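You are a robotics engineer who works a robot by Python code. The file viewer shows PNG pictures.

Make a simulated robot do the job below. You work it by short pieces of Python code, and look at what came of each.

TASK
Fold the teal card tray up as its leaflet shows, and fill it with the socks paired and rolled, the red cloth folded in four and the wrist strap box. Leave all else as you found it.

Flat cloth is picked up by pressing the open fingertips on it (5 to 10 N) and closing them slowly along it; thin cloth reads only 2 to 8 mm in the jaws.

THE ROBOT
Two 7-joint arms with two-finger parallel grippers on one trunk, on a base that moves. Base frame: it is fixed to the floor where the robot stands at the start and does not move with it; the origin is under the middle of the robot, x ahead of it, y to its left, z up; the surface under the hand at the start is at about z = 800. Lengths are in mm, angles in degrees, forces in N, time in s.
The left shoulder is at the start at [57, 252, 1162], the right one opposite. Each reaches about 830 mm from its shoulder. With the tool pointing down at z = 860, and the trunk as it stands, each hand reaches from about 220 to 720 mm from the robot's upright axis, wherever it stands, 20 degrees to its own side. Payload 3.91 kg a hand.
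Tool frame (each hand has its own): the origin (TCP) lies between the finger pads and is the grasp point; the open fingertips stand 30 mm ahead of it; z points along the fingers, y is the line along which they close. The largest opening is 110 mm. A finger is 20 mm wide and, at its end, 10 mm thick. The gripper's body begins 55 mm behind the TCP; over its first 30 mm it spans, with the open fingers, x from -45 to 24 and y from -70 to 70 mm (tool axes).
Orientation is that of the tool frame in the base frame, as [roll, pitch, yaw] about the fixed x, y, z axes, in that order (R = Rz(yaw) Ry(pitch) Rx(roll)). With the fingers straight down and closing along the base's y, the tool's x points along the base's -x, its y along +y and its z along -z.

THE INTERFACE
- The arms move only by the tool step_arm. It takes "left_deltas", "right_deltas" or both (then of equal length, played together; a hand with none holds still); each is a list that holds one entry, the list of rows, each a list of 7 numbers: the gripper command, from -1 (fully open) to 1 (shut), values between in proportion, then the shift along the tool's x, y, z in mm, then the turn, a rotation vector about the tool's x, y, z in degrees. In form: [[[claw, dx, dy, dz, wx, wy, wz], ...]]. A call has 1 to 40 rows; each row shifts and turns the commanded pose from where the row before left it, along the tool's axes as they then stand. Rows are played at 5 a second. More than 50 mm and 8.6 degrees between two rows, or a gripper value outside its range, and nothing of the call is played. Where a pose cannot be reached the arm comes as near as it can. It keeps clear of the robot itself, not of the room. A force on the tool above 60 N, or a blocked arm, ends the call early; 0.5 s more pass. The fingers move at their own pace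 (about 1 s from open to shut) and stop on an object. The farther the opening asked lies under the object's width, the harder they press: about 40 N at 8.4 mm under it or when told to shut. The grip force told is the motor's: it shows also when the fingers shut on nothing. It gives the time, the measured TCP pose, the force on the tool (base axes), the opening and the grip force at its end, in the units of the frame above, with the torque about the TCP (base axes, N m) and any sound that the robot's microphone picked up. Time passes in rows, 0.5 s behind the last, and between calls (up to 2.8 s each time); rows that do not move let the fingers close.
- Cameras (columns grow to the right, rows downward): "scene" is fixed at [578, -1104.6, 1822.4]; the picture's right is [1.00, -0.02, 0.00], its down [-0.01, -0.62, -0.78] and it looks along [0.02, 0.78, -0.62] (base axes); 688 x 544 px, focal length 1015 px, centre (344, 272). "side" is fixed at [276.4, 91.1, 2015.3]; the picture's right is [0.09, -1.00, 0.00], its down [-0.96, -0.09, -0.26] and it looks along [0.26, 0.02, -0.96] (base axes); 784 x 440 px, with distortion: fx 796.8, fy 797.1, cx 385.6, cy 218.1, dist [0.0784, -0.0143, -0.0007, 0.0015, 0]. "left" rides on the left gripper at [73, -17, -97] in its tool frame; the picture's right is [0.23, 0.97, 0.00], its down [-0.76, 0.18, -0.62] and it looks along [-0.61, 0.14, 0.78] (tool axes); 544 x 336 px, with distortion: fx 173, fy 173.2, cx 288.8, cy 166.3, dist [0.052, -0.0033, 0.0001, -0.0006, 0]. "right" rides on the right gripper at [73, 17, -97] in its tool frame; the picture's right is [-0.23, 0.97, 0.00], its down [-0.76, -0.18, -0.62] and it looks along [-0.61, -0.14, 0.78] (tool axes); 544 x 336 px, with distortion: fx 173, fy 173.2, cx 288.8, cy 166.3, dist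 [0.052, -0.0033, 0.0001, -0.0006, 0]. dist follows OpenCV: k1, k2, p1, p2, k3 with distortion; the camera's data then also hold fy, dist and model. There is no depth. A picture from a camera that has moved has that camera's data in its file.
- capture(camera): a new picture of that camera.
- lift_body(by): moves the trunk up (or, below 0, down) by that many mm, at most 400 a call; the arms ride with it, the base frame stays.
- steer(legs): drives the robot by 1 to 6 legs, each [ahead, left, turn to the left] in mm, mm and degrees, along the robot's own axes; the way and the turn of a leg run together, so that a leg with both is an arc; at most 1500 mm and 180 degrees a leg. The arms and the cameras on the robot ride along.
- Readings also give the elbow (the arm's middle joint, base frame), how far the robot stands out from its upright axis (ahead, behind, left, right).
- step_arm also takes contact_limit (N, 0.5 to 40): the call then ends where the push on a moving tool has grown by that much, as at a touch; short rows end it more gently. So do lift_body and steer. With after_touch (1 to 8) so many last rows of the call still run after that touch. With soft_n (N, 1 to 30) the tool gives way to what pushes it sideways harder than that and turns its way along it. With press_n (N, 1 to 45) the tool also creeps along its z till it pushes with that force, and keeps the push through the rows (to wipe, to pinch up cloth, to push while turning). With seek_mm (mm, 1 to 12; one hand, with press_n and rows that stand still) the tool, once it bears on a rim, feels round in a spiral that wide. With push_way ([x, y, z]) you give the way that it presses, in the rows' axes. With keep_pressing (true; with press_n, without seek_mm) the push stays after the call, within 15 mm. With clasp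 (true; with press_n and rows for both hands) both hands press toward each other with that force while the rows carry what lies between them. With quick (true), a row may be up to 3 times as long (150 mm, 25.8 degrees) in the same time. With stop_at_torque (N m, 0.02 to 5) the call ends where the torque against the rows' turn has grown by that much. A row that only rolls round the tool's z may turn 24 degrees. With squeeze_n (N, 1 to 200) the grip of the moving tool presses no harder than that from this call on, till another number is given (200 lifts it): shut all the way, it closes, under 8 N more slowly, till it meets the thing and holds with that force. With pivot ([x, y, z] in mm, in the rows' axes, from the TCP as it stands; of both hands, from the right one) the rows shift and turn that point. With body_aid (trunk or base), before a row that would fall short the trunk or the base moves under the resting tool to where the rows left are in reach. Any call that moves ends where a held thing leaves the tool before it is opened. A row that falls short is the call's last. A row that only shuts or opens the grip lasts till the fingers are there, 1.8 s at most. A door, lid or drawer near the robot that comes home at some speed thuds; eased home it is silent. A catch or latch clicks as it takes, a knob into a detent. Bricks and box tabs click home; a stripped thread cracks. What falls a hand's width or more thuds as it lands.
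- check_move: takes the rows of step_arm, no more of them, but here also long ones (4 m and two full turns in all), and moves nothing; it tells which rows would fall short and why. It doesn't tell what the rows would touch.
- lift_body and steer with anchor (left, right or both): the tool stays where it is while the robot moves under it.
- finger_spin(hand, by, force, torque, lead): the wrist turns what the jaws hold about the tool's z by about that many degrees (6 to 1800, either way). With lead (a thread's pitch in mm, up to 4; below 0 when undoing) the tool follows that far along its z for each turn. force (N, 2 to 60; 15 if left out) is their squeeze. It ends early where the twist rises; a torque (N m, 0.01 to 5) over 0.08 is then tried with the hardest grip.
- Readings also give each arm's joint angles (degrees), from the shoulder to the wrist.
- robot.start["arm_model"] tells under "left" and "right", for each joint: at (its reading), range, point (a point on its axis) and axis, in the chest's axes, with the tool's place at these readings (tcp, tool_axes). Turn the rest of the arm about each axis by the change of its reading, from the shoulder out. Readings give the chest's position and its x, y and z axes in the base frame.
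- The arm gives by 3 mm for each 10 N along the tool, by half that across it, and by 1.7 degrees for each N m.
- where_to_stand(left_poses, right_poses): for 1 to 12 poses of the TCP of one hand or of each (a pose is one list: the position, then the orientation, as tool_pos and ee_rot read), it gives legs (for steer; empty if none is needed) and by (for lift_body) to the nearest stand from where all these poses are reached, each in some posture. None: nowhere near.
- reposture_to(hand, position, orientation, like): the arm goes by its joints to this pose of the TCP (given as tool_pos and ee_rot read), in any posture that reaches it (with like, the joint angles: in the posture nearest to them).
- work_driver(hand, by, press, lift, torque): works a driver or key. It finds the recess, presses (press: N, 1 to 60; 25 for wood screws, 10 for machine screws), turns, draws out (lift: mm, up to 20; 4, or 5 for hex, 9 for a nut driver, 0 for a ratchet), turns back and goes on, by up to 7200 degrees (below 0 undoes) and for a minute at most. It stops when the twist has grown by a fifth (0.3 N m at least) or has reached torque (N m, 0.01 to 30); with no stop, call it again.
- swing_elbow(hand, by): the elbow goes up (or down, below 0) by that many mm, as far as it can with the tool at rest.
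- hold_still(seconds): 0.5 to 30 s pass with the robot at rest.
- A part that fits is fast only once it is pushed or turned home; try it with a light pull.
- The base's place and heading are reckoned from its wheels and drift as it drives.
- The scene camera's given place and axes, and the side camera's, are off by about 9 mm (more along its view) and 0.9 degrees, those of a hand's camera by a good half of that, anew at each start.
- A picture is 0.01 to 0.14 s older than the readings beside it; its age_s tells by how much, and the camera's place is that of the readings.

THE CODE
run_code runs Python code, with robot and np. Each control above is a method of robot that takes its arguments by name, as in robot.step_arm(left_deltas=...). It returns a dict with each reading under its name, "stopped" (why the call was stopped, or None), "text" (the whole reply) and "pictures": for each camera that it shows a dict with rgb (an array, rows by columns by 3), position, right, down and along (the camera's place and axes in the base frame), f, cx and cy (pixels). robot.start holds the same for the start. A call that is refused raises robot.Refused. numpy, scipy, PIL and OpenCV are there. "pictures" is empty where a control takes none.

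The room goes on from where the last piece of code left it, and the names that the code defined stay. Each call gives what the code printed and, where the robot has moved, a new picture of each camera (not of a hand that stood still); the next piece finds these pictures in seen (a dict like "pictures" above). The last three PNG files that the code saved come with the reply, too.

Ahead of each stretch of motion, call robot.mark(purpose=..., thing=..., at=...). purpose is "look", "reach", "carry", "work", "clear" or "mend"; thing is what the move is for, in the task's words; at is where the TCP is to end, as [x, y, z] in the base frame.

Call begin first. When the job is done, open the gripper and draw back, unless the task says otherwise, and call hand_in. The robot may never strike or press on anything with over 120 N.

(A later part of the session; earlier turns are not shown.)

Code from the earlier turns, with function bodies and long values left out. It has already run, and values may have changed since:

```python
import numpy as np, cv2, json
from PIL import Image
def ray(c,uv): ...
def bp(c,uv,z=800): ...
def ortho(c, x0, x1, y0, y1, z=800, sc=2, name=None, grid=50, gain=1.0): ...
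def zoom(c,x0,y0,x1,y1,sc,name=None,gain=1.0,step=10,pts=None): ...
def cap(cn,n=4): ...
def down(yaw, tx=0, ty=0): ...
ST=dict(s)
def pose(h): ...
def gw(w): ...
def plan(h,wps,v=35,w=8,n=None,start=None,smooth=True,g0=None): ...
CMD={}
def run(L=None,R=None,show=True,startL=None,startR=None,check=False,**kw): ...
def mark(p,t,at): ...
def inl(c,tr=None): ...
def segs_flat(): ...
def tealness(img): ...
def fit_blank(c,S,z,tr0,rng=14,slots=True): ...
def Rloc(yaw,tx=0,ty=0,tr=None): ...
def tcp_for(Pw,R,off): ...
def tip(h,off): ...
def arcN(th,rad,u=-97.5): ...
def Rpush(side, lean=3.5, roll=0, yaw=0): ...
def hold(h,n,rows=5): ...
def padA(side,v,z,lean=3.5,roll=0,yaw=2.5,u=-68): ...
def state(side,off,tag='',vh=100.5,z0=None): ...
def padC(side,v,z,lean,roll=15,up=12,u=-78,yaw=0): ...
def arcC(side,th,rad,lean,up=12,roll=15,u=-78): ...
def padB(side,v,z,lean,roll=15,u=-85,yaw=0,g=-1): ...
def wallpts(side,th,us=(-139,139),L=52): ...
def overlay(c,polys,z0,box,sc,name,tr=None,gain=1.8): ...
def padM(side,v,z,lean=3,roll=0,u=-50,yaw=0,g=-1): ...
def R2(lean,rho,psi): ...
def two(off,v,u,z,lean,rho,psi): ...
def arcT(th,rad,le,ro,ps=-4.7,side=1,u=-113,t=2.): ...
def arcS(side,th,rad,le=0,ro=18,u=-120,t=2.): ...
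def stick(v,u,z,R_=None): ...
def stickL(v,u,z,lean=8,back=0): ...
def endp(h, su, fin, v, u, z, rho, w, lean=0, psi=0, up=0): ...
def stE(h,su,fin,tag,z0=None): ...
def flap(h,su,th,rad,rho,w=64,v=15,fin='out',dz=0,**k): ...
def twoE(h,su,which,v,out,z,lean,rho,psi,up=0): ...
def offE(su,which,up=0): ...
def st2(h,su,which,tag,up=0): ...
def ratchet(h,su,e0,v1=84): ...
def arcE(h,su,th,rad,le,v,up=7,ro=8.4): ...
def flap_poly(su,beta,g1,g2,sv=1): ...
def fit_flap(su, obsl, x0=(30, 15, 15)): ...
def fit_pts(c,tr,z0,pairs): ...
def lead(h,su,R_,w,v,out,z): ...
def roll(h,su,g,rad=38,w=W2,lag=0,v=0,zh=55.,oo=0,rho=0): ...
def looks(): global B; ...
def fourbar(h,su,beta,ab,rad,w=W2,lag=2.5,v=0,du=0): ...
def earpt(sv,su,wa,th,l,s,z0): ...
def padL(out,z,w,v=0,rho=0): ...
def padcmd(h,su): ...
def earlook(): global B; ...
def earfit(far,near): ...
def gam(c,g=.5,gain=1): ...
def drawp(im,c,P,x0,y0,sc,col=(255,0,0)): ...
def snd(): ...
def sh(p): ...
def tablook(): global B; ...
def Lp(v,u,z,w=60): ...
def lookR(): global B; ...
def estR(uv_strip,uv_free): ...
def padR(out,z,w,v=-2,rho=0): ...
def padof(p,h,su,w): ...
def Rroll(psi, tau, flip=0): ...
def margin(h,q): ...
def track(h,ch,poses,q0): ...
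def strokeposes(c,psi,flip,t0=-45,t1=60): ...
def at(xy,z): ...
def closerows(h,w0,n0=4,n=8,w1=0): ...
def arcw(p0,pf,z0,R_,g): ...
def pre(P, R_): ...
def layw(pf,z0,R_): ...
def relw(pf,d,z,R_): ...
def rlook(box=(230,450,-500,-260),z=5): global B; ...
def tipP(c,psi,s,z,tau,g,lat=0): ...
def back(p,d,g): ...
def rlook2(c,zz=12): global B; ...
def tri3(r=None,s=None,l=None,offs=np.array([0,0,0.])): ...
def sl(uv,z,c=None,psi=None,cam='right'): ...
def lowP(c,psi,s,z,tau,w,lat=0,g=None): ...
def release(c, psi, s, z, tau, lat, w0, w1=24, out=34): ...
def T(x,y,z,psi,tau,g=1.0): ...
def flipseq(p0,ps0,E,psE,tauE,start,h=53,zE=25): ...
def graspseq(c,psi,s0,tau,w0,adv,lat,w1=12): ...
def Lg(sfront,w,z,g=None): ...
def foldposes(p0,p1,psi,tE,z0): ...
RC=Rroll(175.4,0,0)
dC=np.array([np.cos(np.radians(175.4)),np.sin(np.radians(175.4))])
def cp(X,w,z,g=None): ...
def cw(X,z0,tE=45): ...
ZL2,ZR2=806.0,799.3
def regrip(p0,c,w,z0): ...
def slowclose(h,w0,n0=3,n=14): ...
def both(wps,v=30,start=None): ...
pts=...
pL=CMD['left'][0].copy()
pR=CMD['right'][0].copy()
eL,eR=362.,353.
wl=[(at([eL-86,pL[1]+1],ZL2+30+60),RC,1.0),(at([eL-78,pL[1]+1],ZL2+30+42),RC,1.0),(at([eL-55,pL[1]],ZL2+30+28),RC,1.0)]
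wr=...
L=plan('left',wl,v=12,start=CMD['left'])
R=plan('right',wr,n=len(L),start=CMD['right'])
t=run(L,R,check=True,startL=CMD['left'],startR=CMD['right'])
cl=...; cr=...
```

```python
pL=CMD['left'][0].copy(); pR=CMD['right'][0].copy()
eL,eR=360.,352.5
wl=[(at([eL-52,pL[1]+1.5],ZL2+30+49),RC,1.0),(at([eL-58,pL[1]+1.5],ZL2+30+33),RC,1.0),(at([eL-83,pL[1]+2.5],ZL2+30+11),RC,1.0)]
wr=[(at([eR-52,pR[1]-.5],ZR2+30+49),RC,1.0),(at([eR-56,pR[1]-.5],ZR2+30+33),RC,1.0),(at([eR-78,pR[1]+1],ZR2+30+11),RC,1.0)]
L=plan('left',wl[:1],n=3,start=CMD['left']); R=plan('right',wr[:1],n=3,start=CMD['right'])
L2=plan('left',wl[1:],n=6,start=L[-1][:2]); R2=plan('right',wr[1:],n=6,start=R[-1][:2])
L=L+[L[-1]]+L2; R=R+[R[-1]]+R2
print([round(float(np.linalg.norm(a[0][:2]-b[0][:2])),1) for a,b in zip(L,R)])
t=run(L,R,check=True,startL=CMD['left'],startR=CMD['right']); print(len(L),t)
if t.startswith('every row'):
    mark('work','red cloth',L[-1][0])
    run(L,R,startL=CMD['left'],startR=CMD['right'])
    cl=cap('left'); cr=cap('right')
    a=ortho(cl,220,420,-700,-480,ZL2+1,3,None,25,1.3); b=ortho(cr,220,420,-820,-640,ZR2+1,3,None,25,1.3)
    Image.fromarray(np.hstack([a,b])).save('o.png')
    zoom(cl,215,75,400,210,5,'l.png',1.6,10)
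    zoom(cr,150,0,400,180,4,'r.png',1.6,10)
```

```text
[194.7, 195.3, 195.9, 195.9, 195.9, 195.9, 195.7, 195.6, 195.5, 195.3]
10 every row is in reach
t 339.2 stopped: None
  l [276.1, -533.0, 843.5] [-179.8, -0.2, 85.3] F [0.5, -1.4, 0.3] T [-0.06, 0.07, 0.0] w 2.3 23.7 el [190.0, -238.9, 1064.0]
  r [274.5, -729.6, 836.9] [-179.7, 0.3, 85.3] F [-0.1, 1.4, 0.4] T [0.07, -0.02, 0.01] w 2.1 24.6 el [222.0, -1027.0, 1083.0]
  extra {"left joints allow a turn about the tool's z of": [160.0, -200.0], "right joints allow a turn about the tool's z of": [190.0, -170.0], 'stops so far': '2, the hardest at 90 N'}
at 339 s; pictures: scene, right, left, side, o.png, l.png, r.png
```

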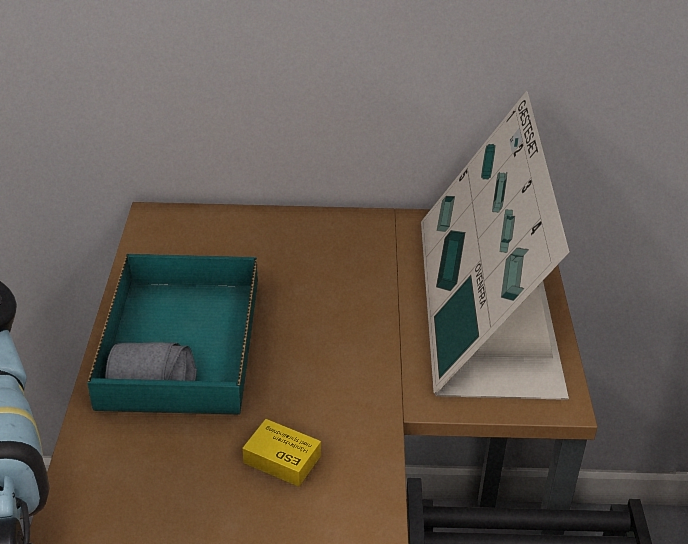

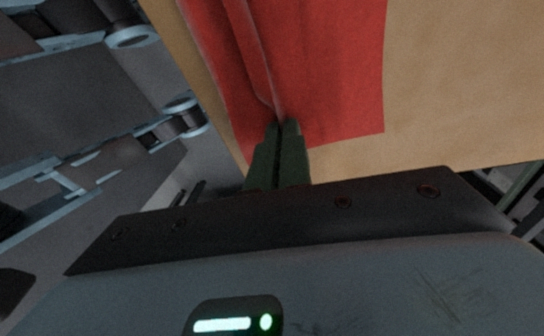

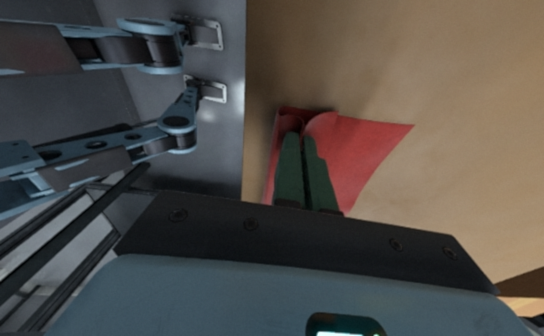

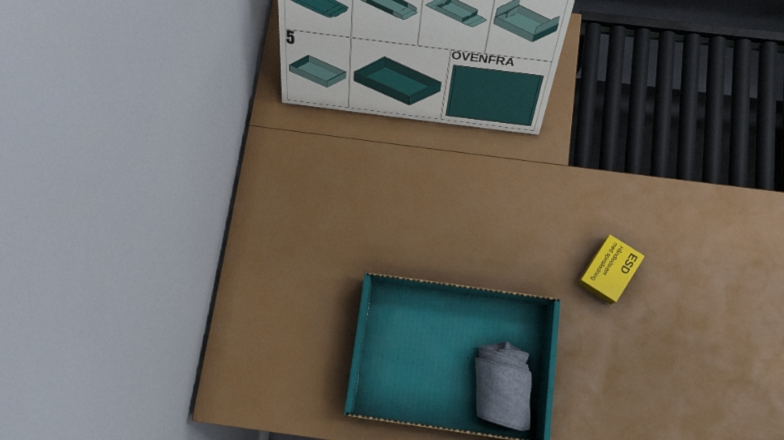

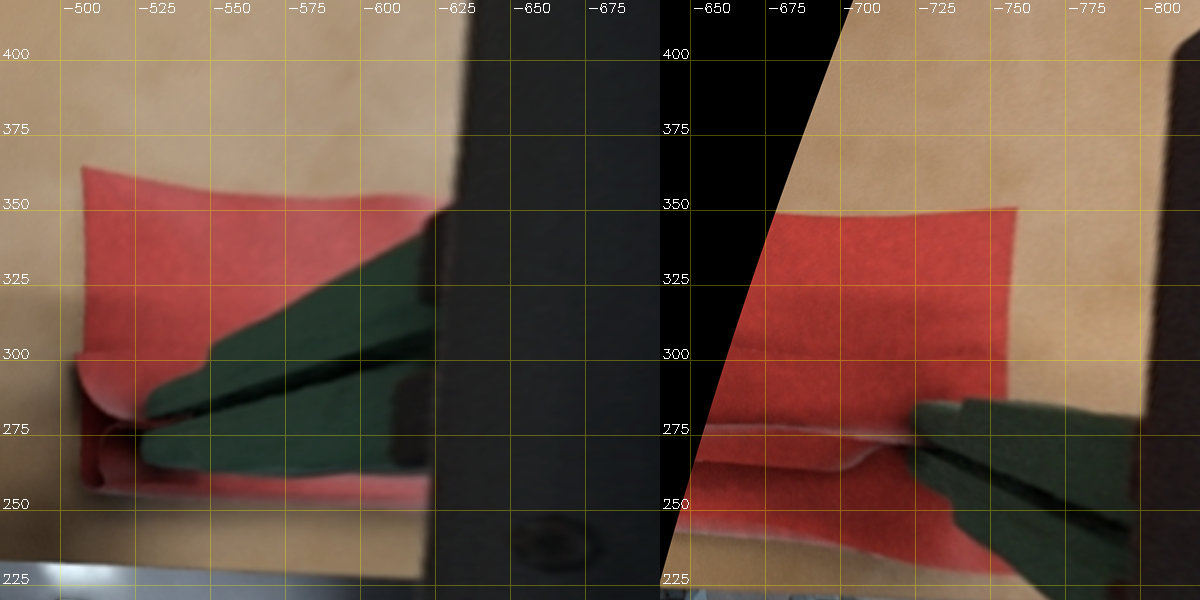

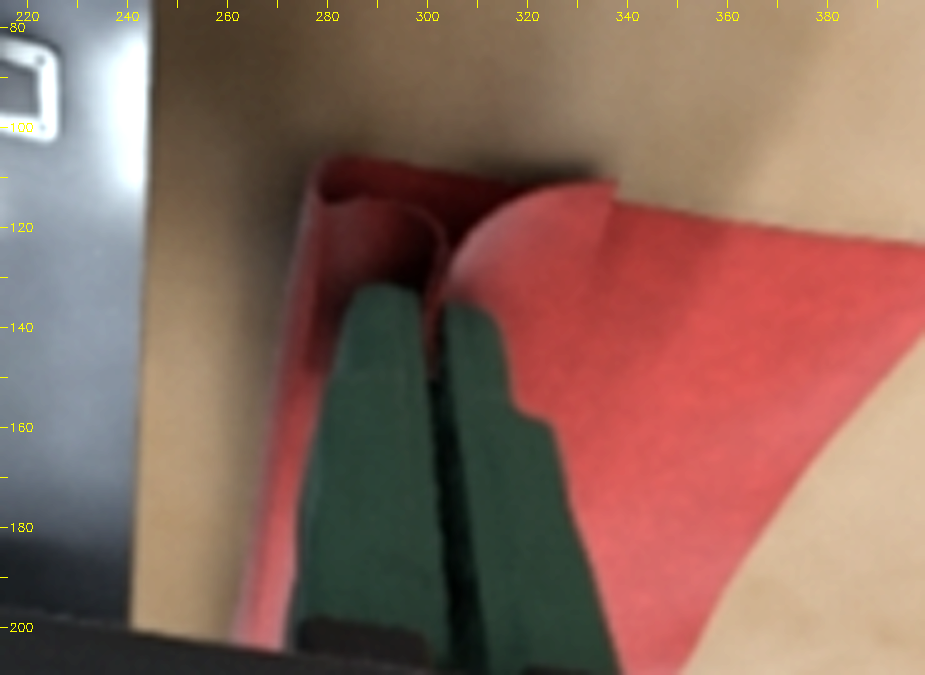

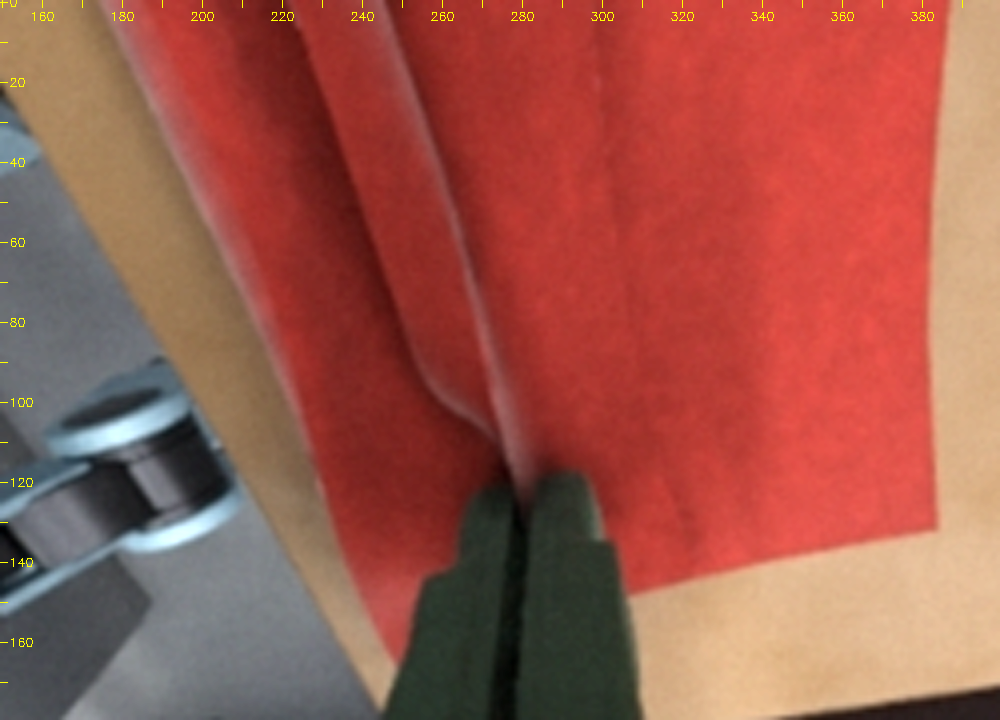

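```python
def sweep(h,W,n0=4,n=10):
    p_,_=pose(h); R_=RC
    ws=np.linspace(13,W,n)
    return [(p_,R_,1.0)]*n0+[(p_-np.r_[dC,0]*(w-2)/2,R_,gw(w)) for w in ws]+[(p_-np.r_[dC,0]*(W-2)/2,R_,gw(W))]
L=sweep('left',60); R=sweep('right',54)
t=run(L,R,check=True); print(len(L),t)
if t.startswith('every row'):
    mark('work','red cloth',L[-1][0]-[0,0,5])
    run(L,R,press_n=4)
    cl=cap('left'); cr=cap('right')
    a=ortho(cl,220,420,-700,-480,ZL2+1,3,None,25,1.3); b=ortho(cr,220,420,-820,-640,ZR2+1,3,None,25,1.3)
    Image.fromarray(np.hstack([a,b])).save('o.png')
    zoom(cl,215,75,400,210,5,'l.png',1.6,10)
    zoom(cr,150,0,400,180,4,'r.png',1.6,10)
```

```text
15 every row is in reach
t 342.4 stopped: None
  l [304.9, -534.7, 835.2] [-179.8, 0.0, 85.8] F [-0.2, -0.1, 2.3] T [-0.01, 0.03, 0.0] w 59.3 0.1 el [195.0, -248.9, 1061.1]
  r [300.8, -731.3, 830.0] [-180.0, 0.3, 85.3] F [-1.3, -0.1, 3.7] T [0.0, -0.04, 0.01] w 54.1 0.0 el [223.2, -1022.1, 1082.0]
  extra {"left joints allow a turn about the tool's z of": [150.0, -210.0], "right joints allow a turn about the tool's z of": [200.0, -170.0], 'stops so far': '2, the hardest at 90 N'}
at 342 s; pictures: scene, right, left, side, o.png, l.png, r.png
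```

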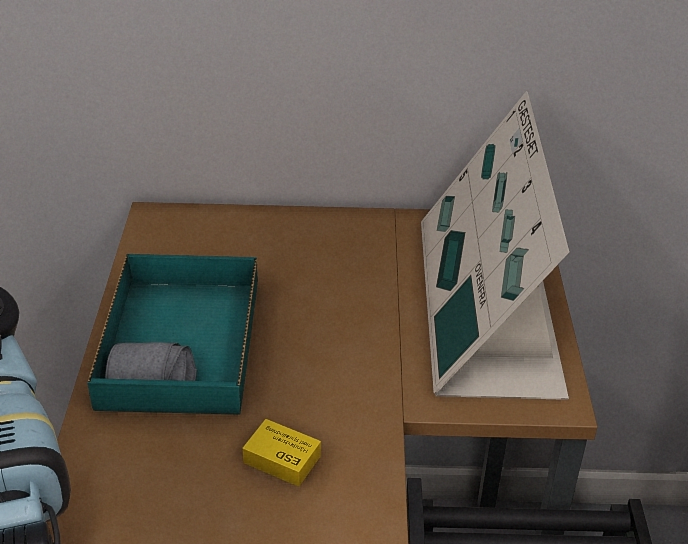

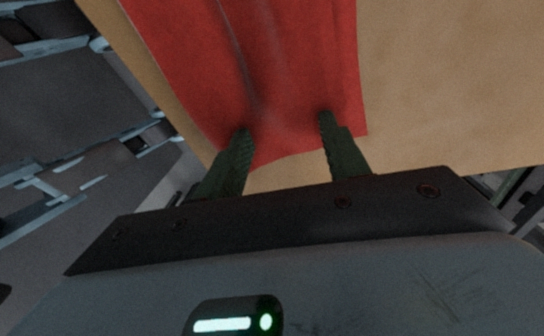

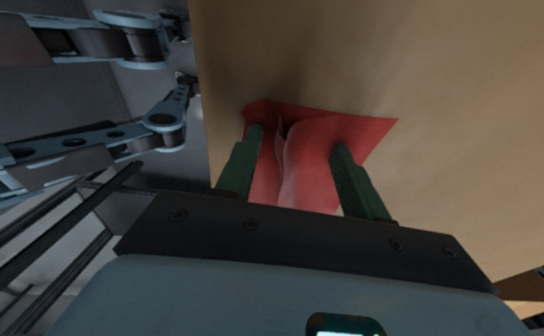

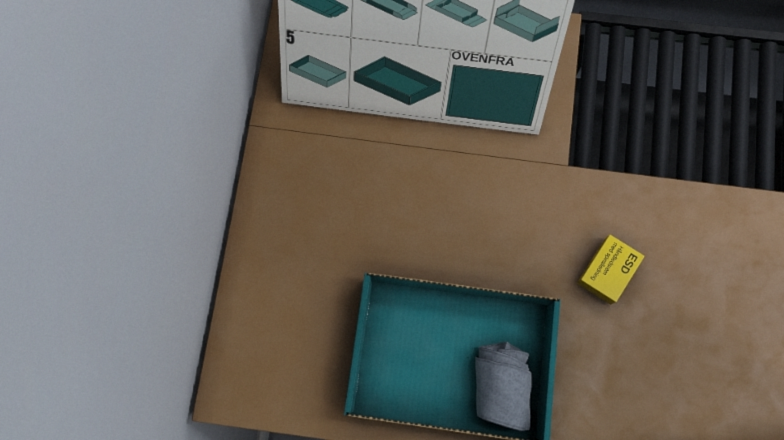

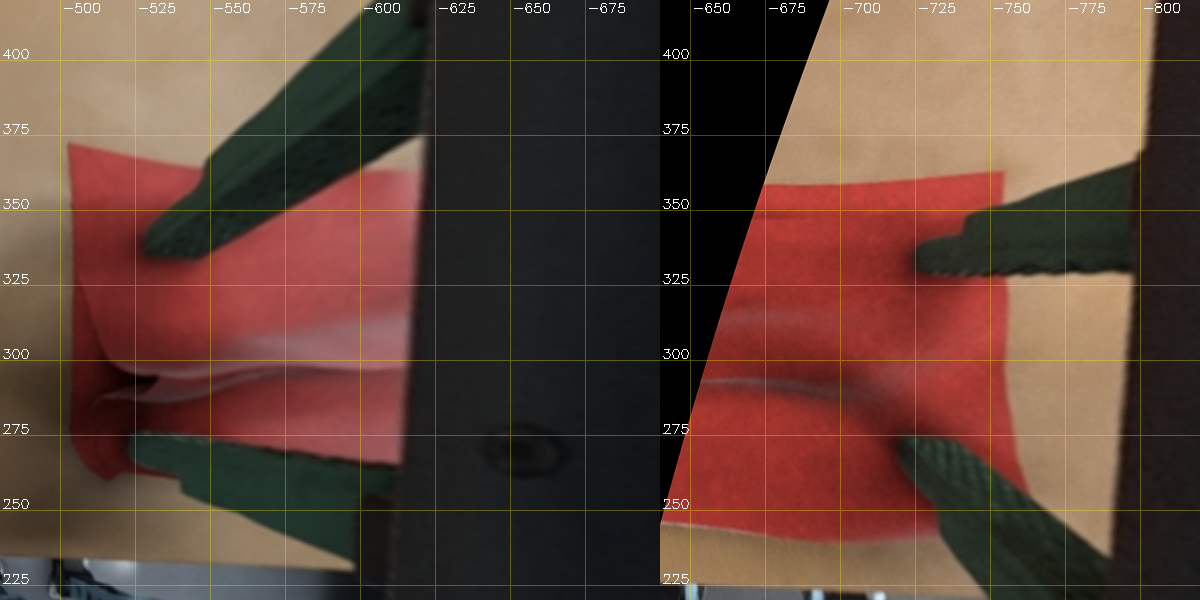

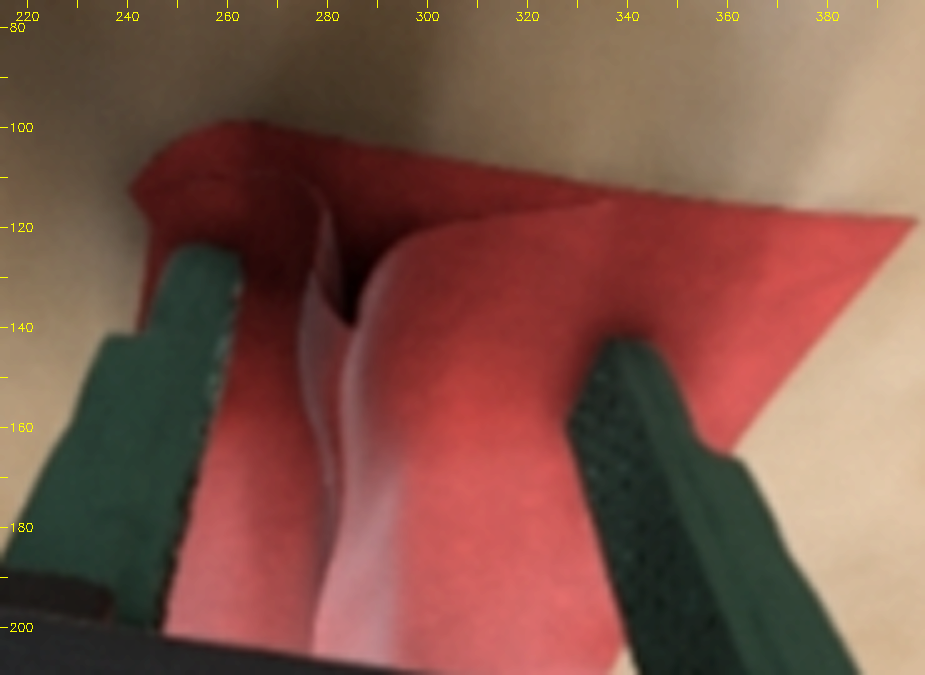

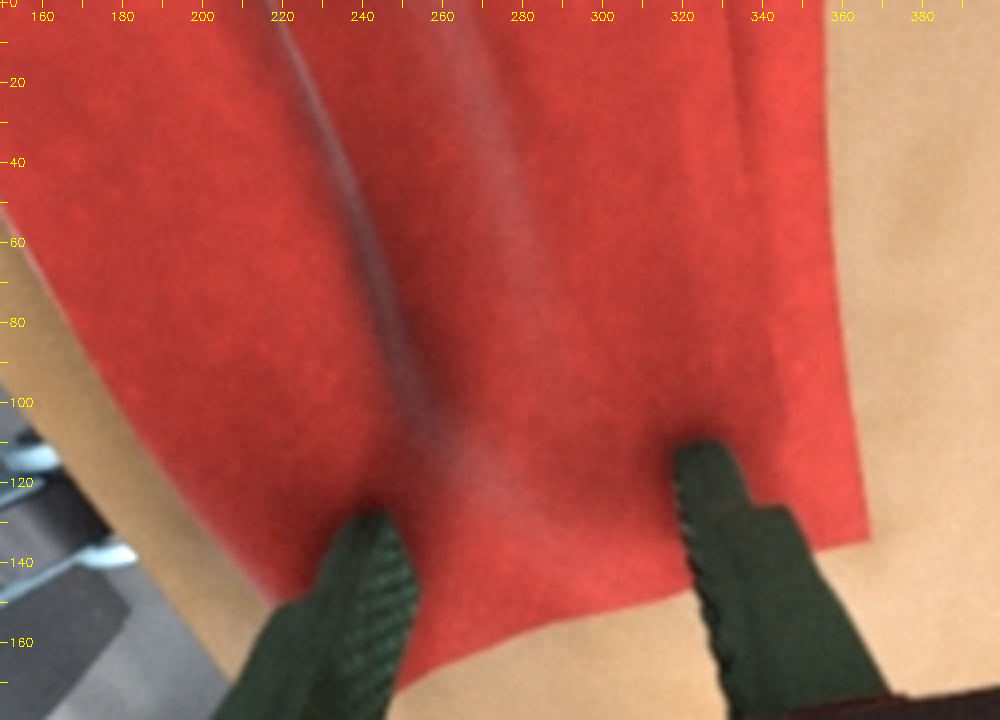

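```python
p0,_=pose('left'); d=-np.r_[dC,0]
W0=59.3; W1=38.
p1=p0+d*(W1-W0)/2
L=[(p0+[0,0,9],RC,gw(W0)),(p0+(p1-p0)*.5+[0,0,14],RC,gw((W0+W1)/2)),(p1+[0,0,14],RC,gw(W1)),(p1+[0,0,8],RC,gw(W1)),(p1+[0,0,1.5],RC,gw(W1))]
t=run(L,None,check=True); print(t)
if t.startswith('every row'):
    mark('mend','red cloth',p1)
    run(L,None)
    cl=cap('left')
    ortho(cl,220,420,-700,-480,ZL2+1,3,'o.png',25,1.3)
    zoom(cl,215,75,400,210,5,'l.png',1.6,10)
```

```text
every row is in reach
t 343.9 stopped: None
  l [294.5, -533.3, 835.4] [-179.9, 0.0, 85.4] F [0.9, 0.1, 0.8] T [-0.03, 0.07, 0.0] w 38.4 0.1 el [191.8, -244.0, 1060.2]
  r [301.0, -731.3, 830.0] [179.9, 0.3, 85.3] F [-0.9, -0.1, 3.2] T [0.01, -0.03, 0.01] w 54.1 0.1 el [223.2, -1022.1, 1082.0]
  extra {"left joints allow a turn about the tool's z of": [160.0, -210.0], 'stops so far': '2, the hardest at 90 N'}
at 344 s; pictures: scene, left, side, o.png, l.png
```

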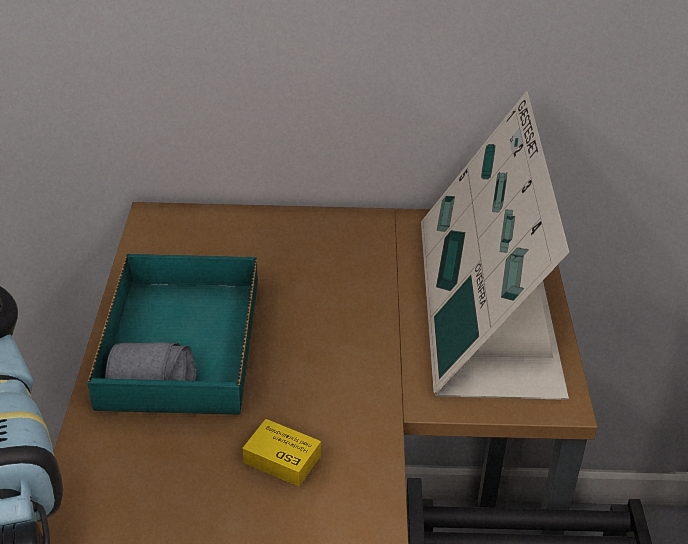

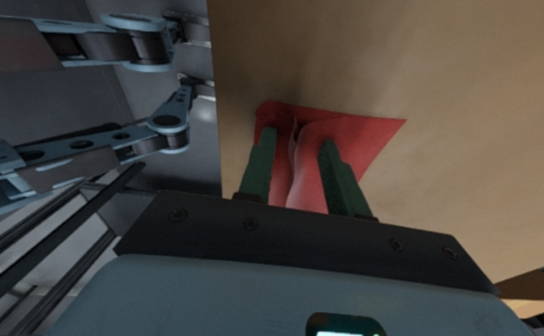

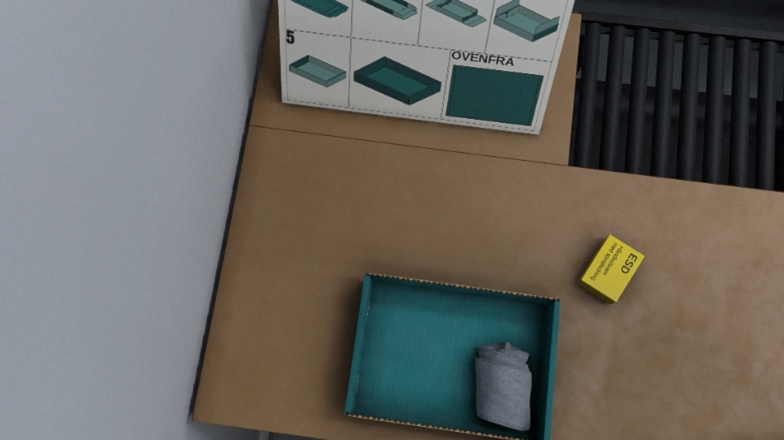

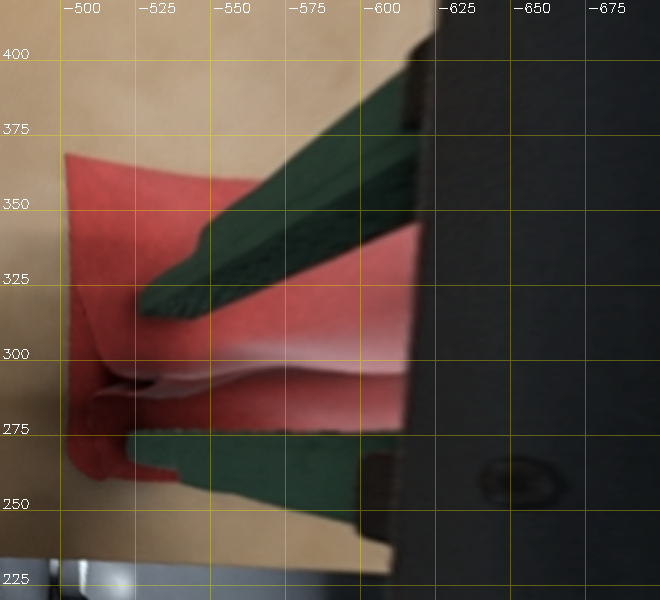

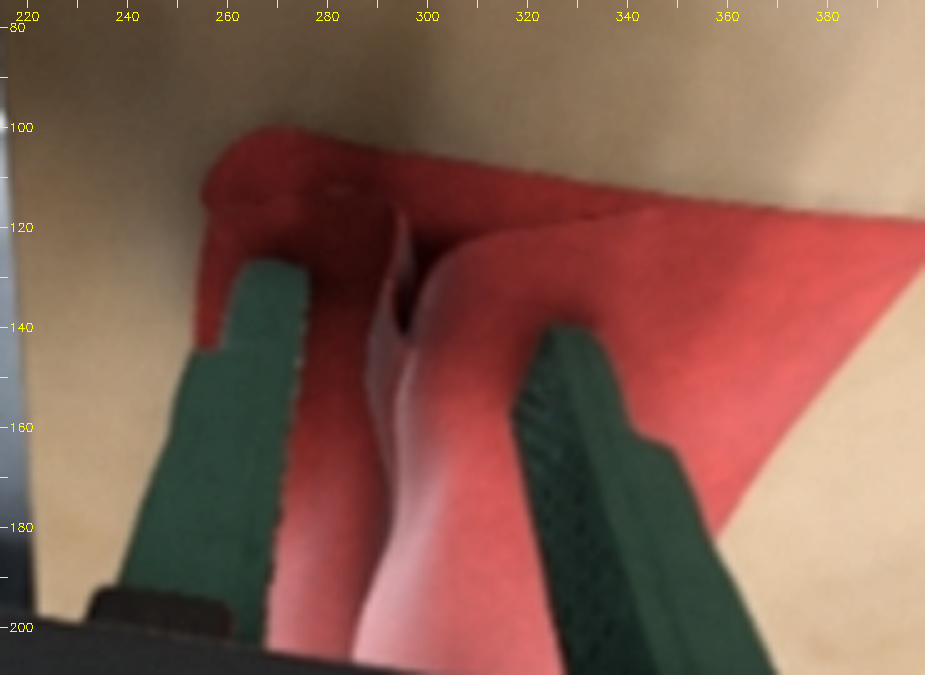

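```python
p0,_=pose('left'); W0=38.4; W1=82.
L=[(p0,RC,gw(W0))]*5+[(p0+d*(w-W0)/2,RC,gw(w)) for w in np.linspace(W0,W1,10)[1:]]
L+= [L[-1]]
t=run(L,None,check=True); print(t)
if t.startswith('every row'):
    mark('work','red cloth',L[-1][0])
    run(L,None,press_n=7)
    cl=cap('left'); cr=cap('right')
    a=ortho(cl,220,420,-700,-480,ZL2+1,3,None,25,1.3); b=ortho(cr,220,420,-820,-640,ZR2+1,3,None,25,1.3)
    Image.fromarray(np.hstack([a,b])).save('o.png')
    zoom(cl,195,75,400,210,5,'l.png',1.6,10)
```

```text
every row is in reach
t 347.0 stopped: None
  l [314.9, -535.9, 835.3] [179.7, -0.1, 85.2] F [-0.9, 0.2, 6.8] T [0.05, 0.04, 0.01] w 82.1 0.1 el [196.8, -252.9, 1061.2]
  r [300.8, -731.3, 830.1] [179.9, 0.3, 85.3] F [0.2, 0.0, 3.1] T [0.0, -0.05, 0.0] w 54.1 0.1 el [223.2, -1022.1, 1082.0]
  extra {"left joints allow a turn about the tool's z of": [150.0, -210.0], 'stops so far': '2, the hardest at 90 N'}
at 347 s; pictures: scene, left, side, o.png, l.png
```

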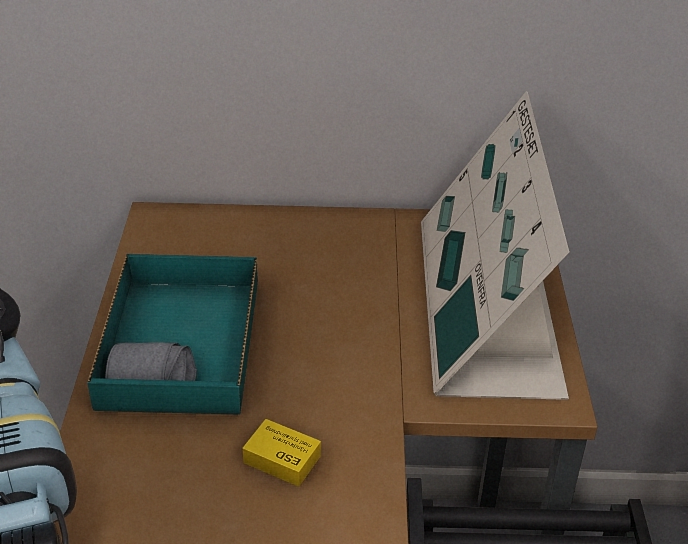

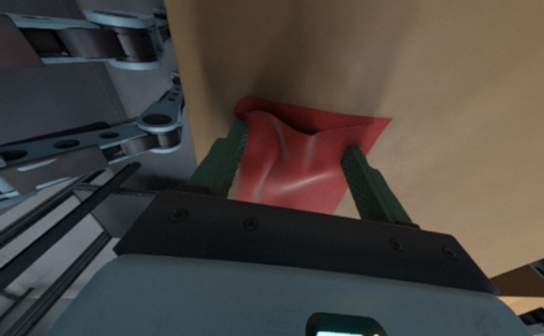

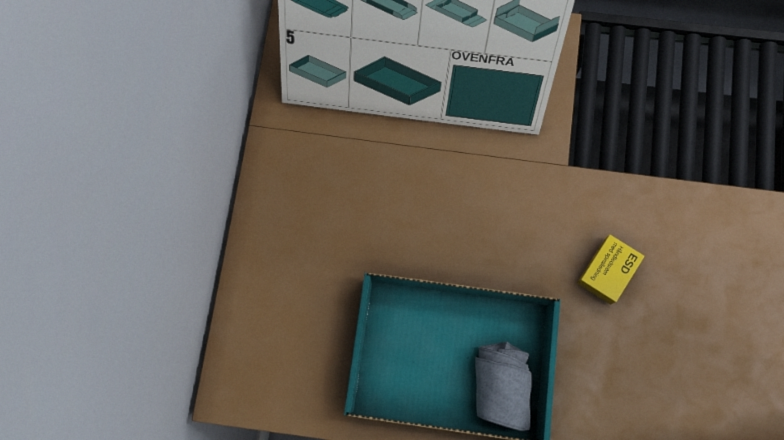

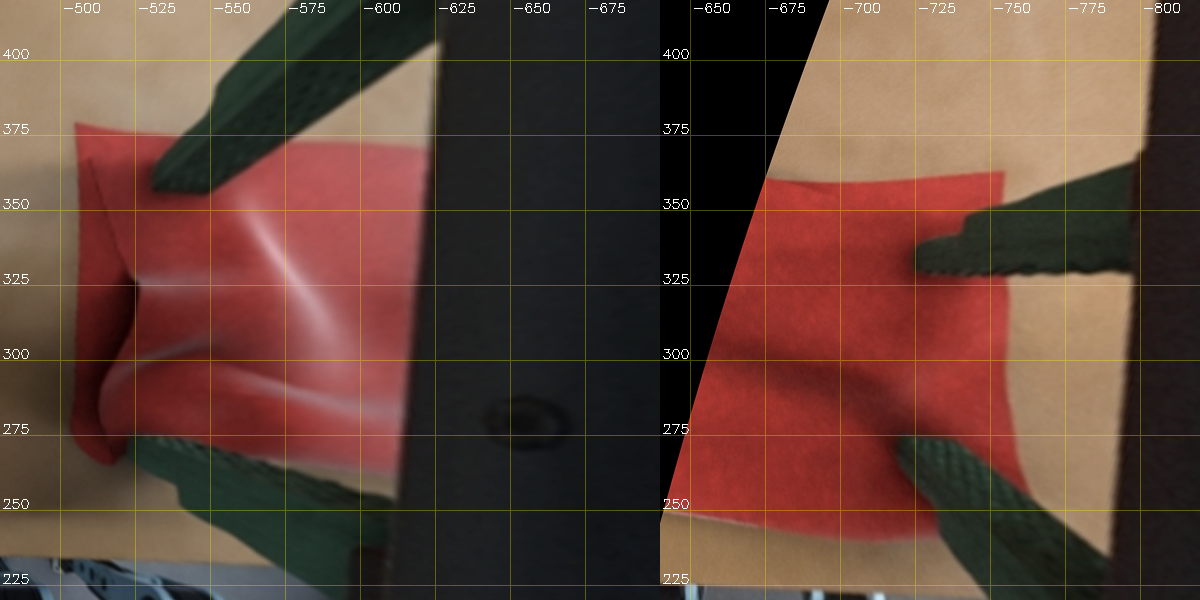

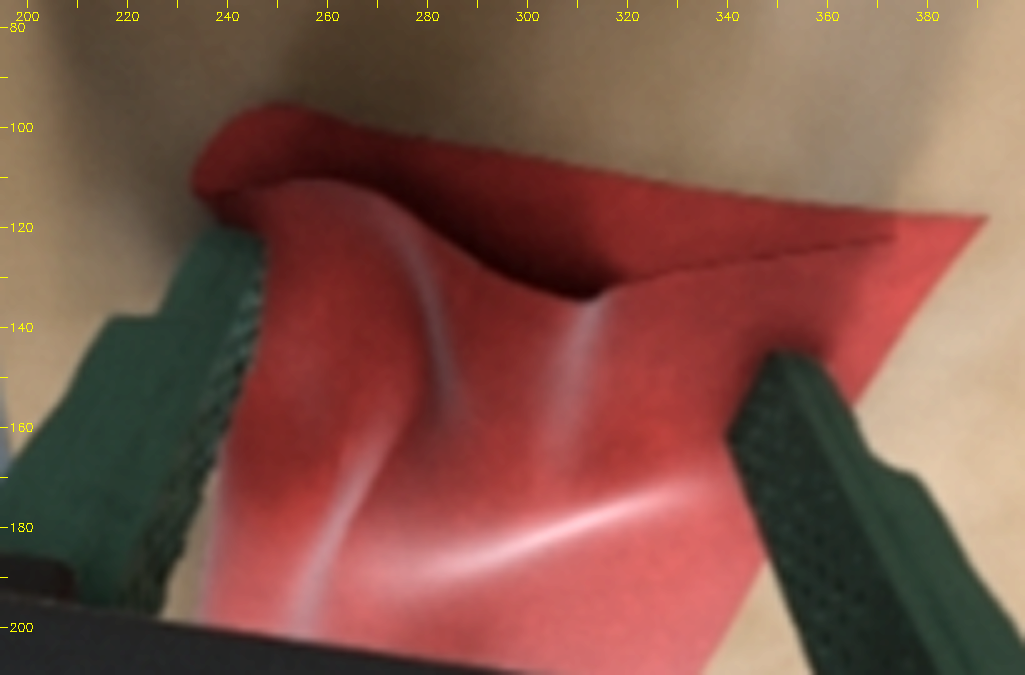

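```python
print({k:v for k,v in ST.items() if 'stand' in k or 'heading' in k})
x0,y0,h0=ST['robot x, y, heading']; BX,BY,BH=-40.,-250.,10.
PR,RR=pre([515,-335,1000],down(-118.6)); print(PR)
p0,_=pose('left'); q0,_=pose('right')
R2=down(-4)
L=plan('left',[(p0+[0,0,38],RC,None),(np.array([303,-630,ZL2+30+78]),R2,gw(60))],v=30,w=8.3)
R=plan('right',[(q0+[0,0,35],RC,None),(PR,RR,-1.0)],n=len(L)-2)
t=run(L,R,check=True); print(len(L),t)
if t.startswith('every row'):
    mark('reach','red cloth',L[-1][0])
    run(L,R)
    cl=cap('left')
    ortho(cl,210,420,-800,-460,ZL2+2,3,'o.png',25,1.3)
```

```text
{'robot x, y, heading': [-136.7, -667.3, -1.0], 'stands out': [500.0, 280.0, 480.0, 410.0]}
[ 391.88 -856.64 1000.  ]
13 every row is in reach
t 350.1 stopped: None
  l [304.2, -629.0, 911.3] [-179.6, 0.0, 175.8] F [0.5, 0.4, -0.1] T [-0.06, 0.07, -0.01] w 60.0 0.0 el [229.2, -331.8, 1053.9]
  r [392.5, -857.3, 998.3] [-179.7, 0.0, 50.5] F [0.2, 0.2, 0.3] T [-0.04, 0.03, 0.01] w 109.9 0.1 el [200.0, -1097.0, 1164.9]
  extra {"left joints allow a turn about the tool's z of": [250.0, -100.0], "right joints allow a turn about the tool's z of": [160.0, -170.0], 'stops so far': '2, the hardest at 90 N'}
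at 350 s; pictures: scene, right, left, side, o.png
```

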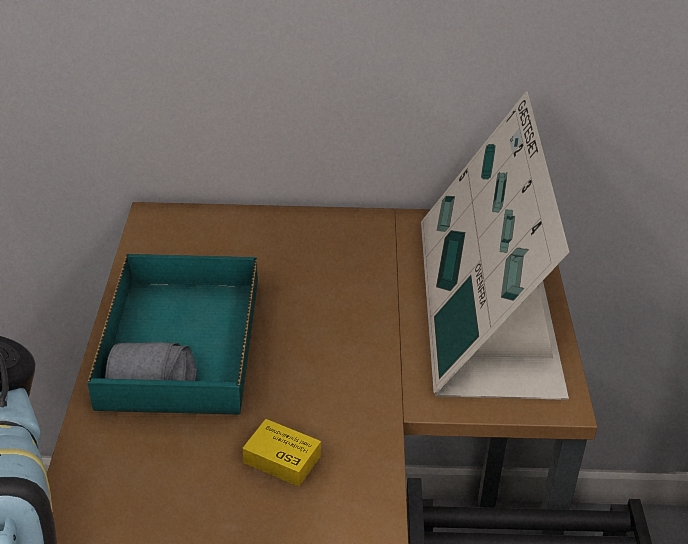

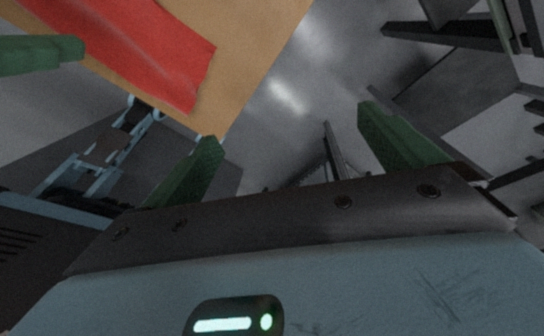

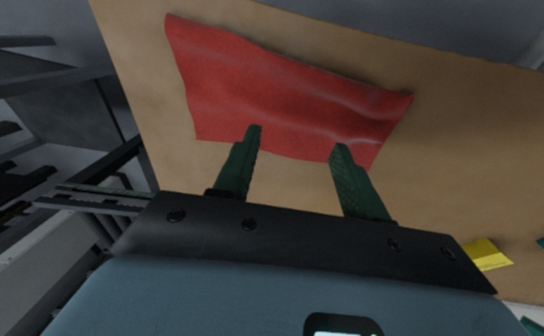

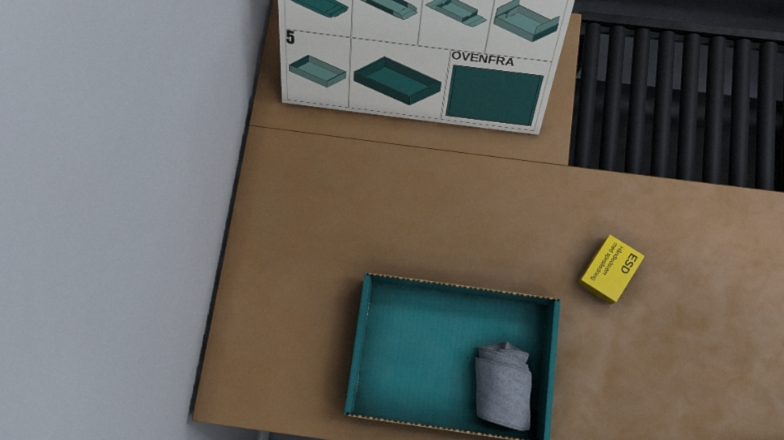

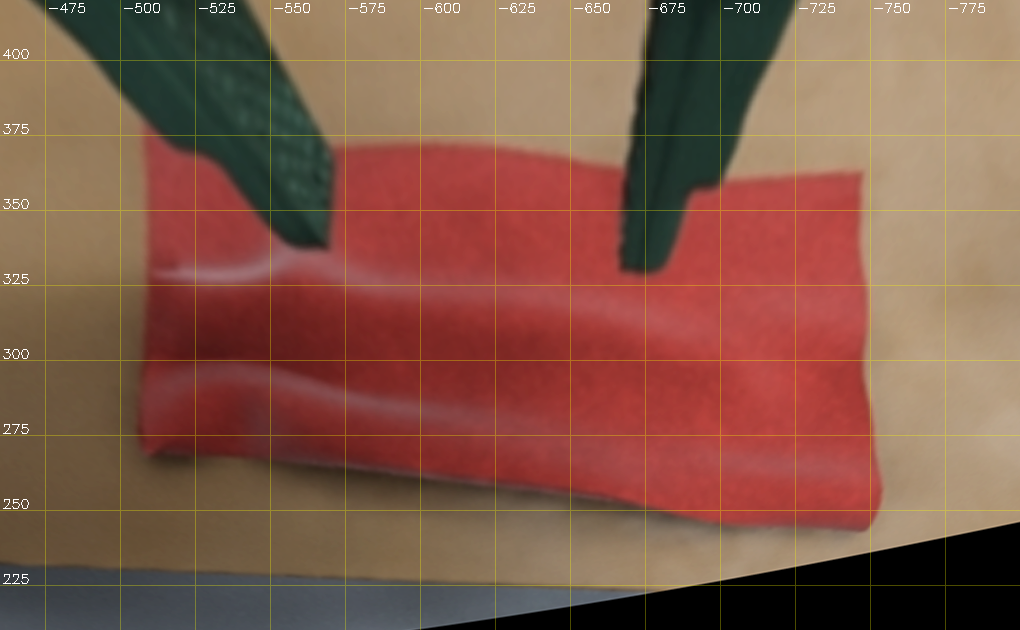

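```python
R2=down(-3)
P=np.array([310,-628.8,838.5])
L=plan('left',[(P+[0,0,14],R2,gw(62))],v=25,start=CMD['left'])+[(P+[0,0,5],R2,gw(62)),(P,R2,gw(62))]
t=run(L,None,check=True,startL=CMD['left']); print(len(L),t)
if t.startswith('every row'):
    mark('reach','red cloth',P)
    run(L,None,startL=CMD['left'])
    CMD['left']=pose('left')
    mark('work','red cloth',P-[0,0,3])
    run(slowclose('left',62,n0=5,n=14),None,press_n=8,squeeze_n=25)
    cl=cap('left')
    ortho(cl,210,420,-800,-460,ZL2+2,3,'o.png',25,1.3)
```

```text
5 every row is in reach
t 351.7 stopped: None
  l [311.2, -628.1, 835.4] [-179.8, -0.1, 177.3] F [0.3, 0.3, 0.3] T [-0.04, 0.03, 0.0] w 62.1 0.0 el [216.0, -333.8, 1022.9]
  r [392.5, -857.2, 998.1] [-179.7, 0.0, 50.6] F [0.2, 0.1, 0.2] T [-0.02, 0.03, 0.01] w 109.9 0.1 el [200.0, -1097.0, 1164.9]
  extra {"left joints allow a turn about the tool's z of": [250.0, -110.0], 'stops so far': '2, the hardest at 90 N'}
t 359.3 stopped: None
  l [311.6, -628.7, 834.8] [-179.7, -0.1, 176.8] F [-0.1, -0.5, 8.2] T [0.0, 0.06, 0.01] w 1.8 24.0 el [215.0, -335.1, 1022.0]
  r [392.0, -857.3, 998.5] [-179.7, 0.0, 50.6] F [0.2, 0.1, 0.1] T [-0.02, 0.04, 0.01] w 109.9 0.1 el [200.0, -1097.0, 1164.9]
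  extra {'left_mean force': [0.32, 1.17, 7.71], 'right_mean force': [0.28, 0.13, 0.15], "left joints allow a turn about the tool's z of": [250.0, -110.0], 'stops so far': '2, the hardest at 90 N'}
at 359 s; pictures: scene, left, side, o.png
```

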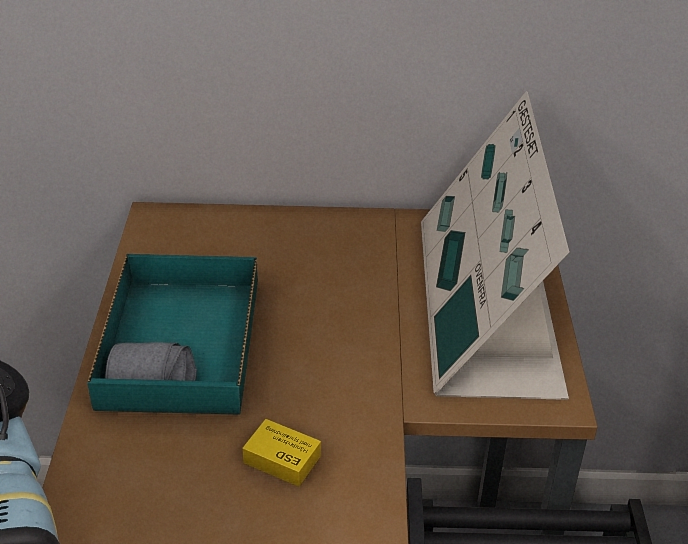

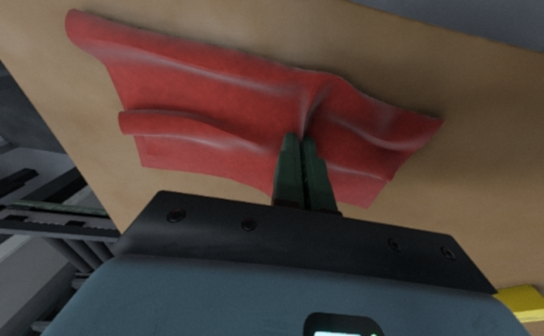

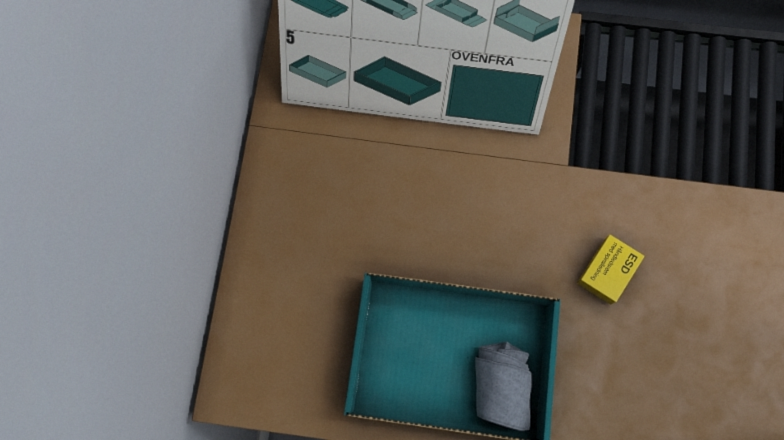

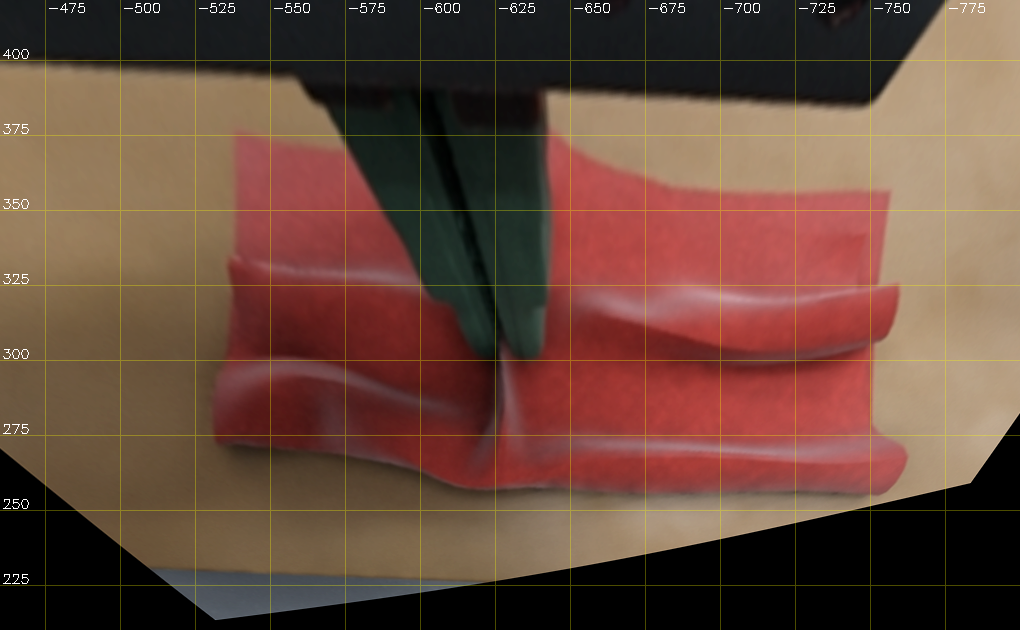

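```python
cr=cap('right')
zoom(cl,50,0,460,220,3,'l.png',1.6,20)
zoom(cr,0,0,260,150,4,'r.png',1.6,20)
zoom(cl,250,50,360,170,8,'l2.png',1.8,10)
```

```text
at 359 s; pictures: l.png, r.png, l2.png
```

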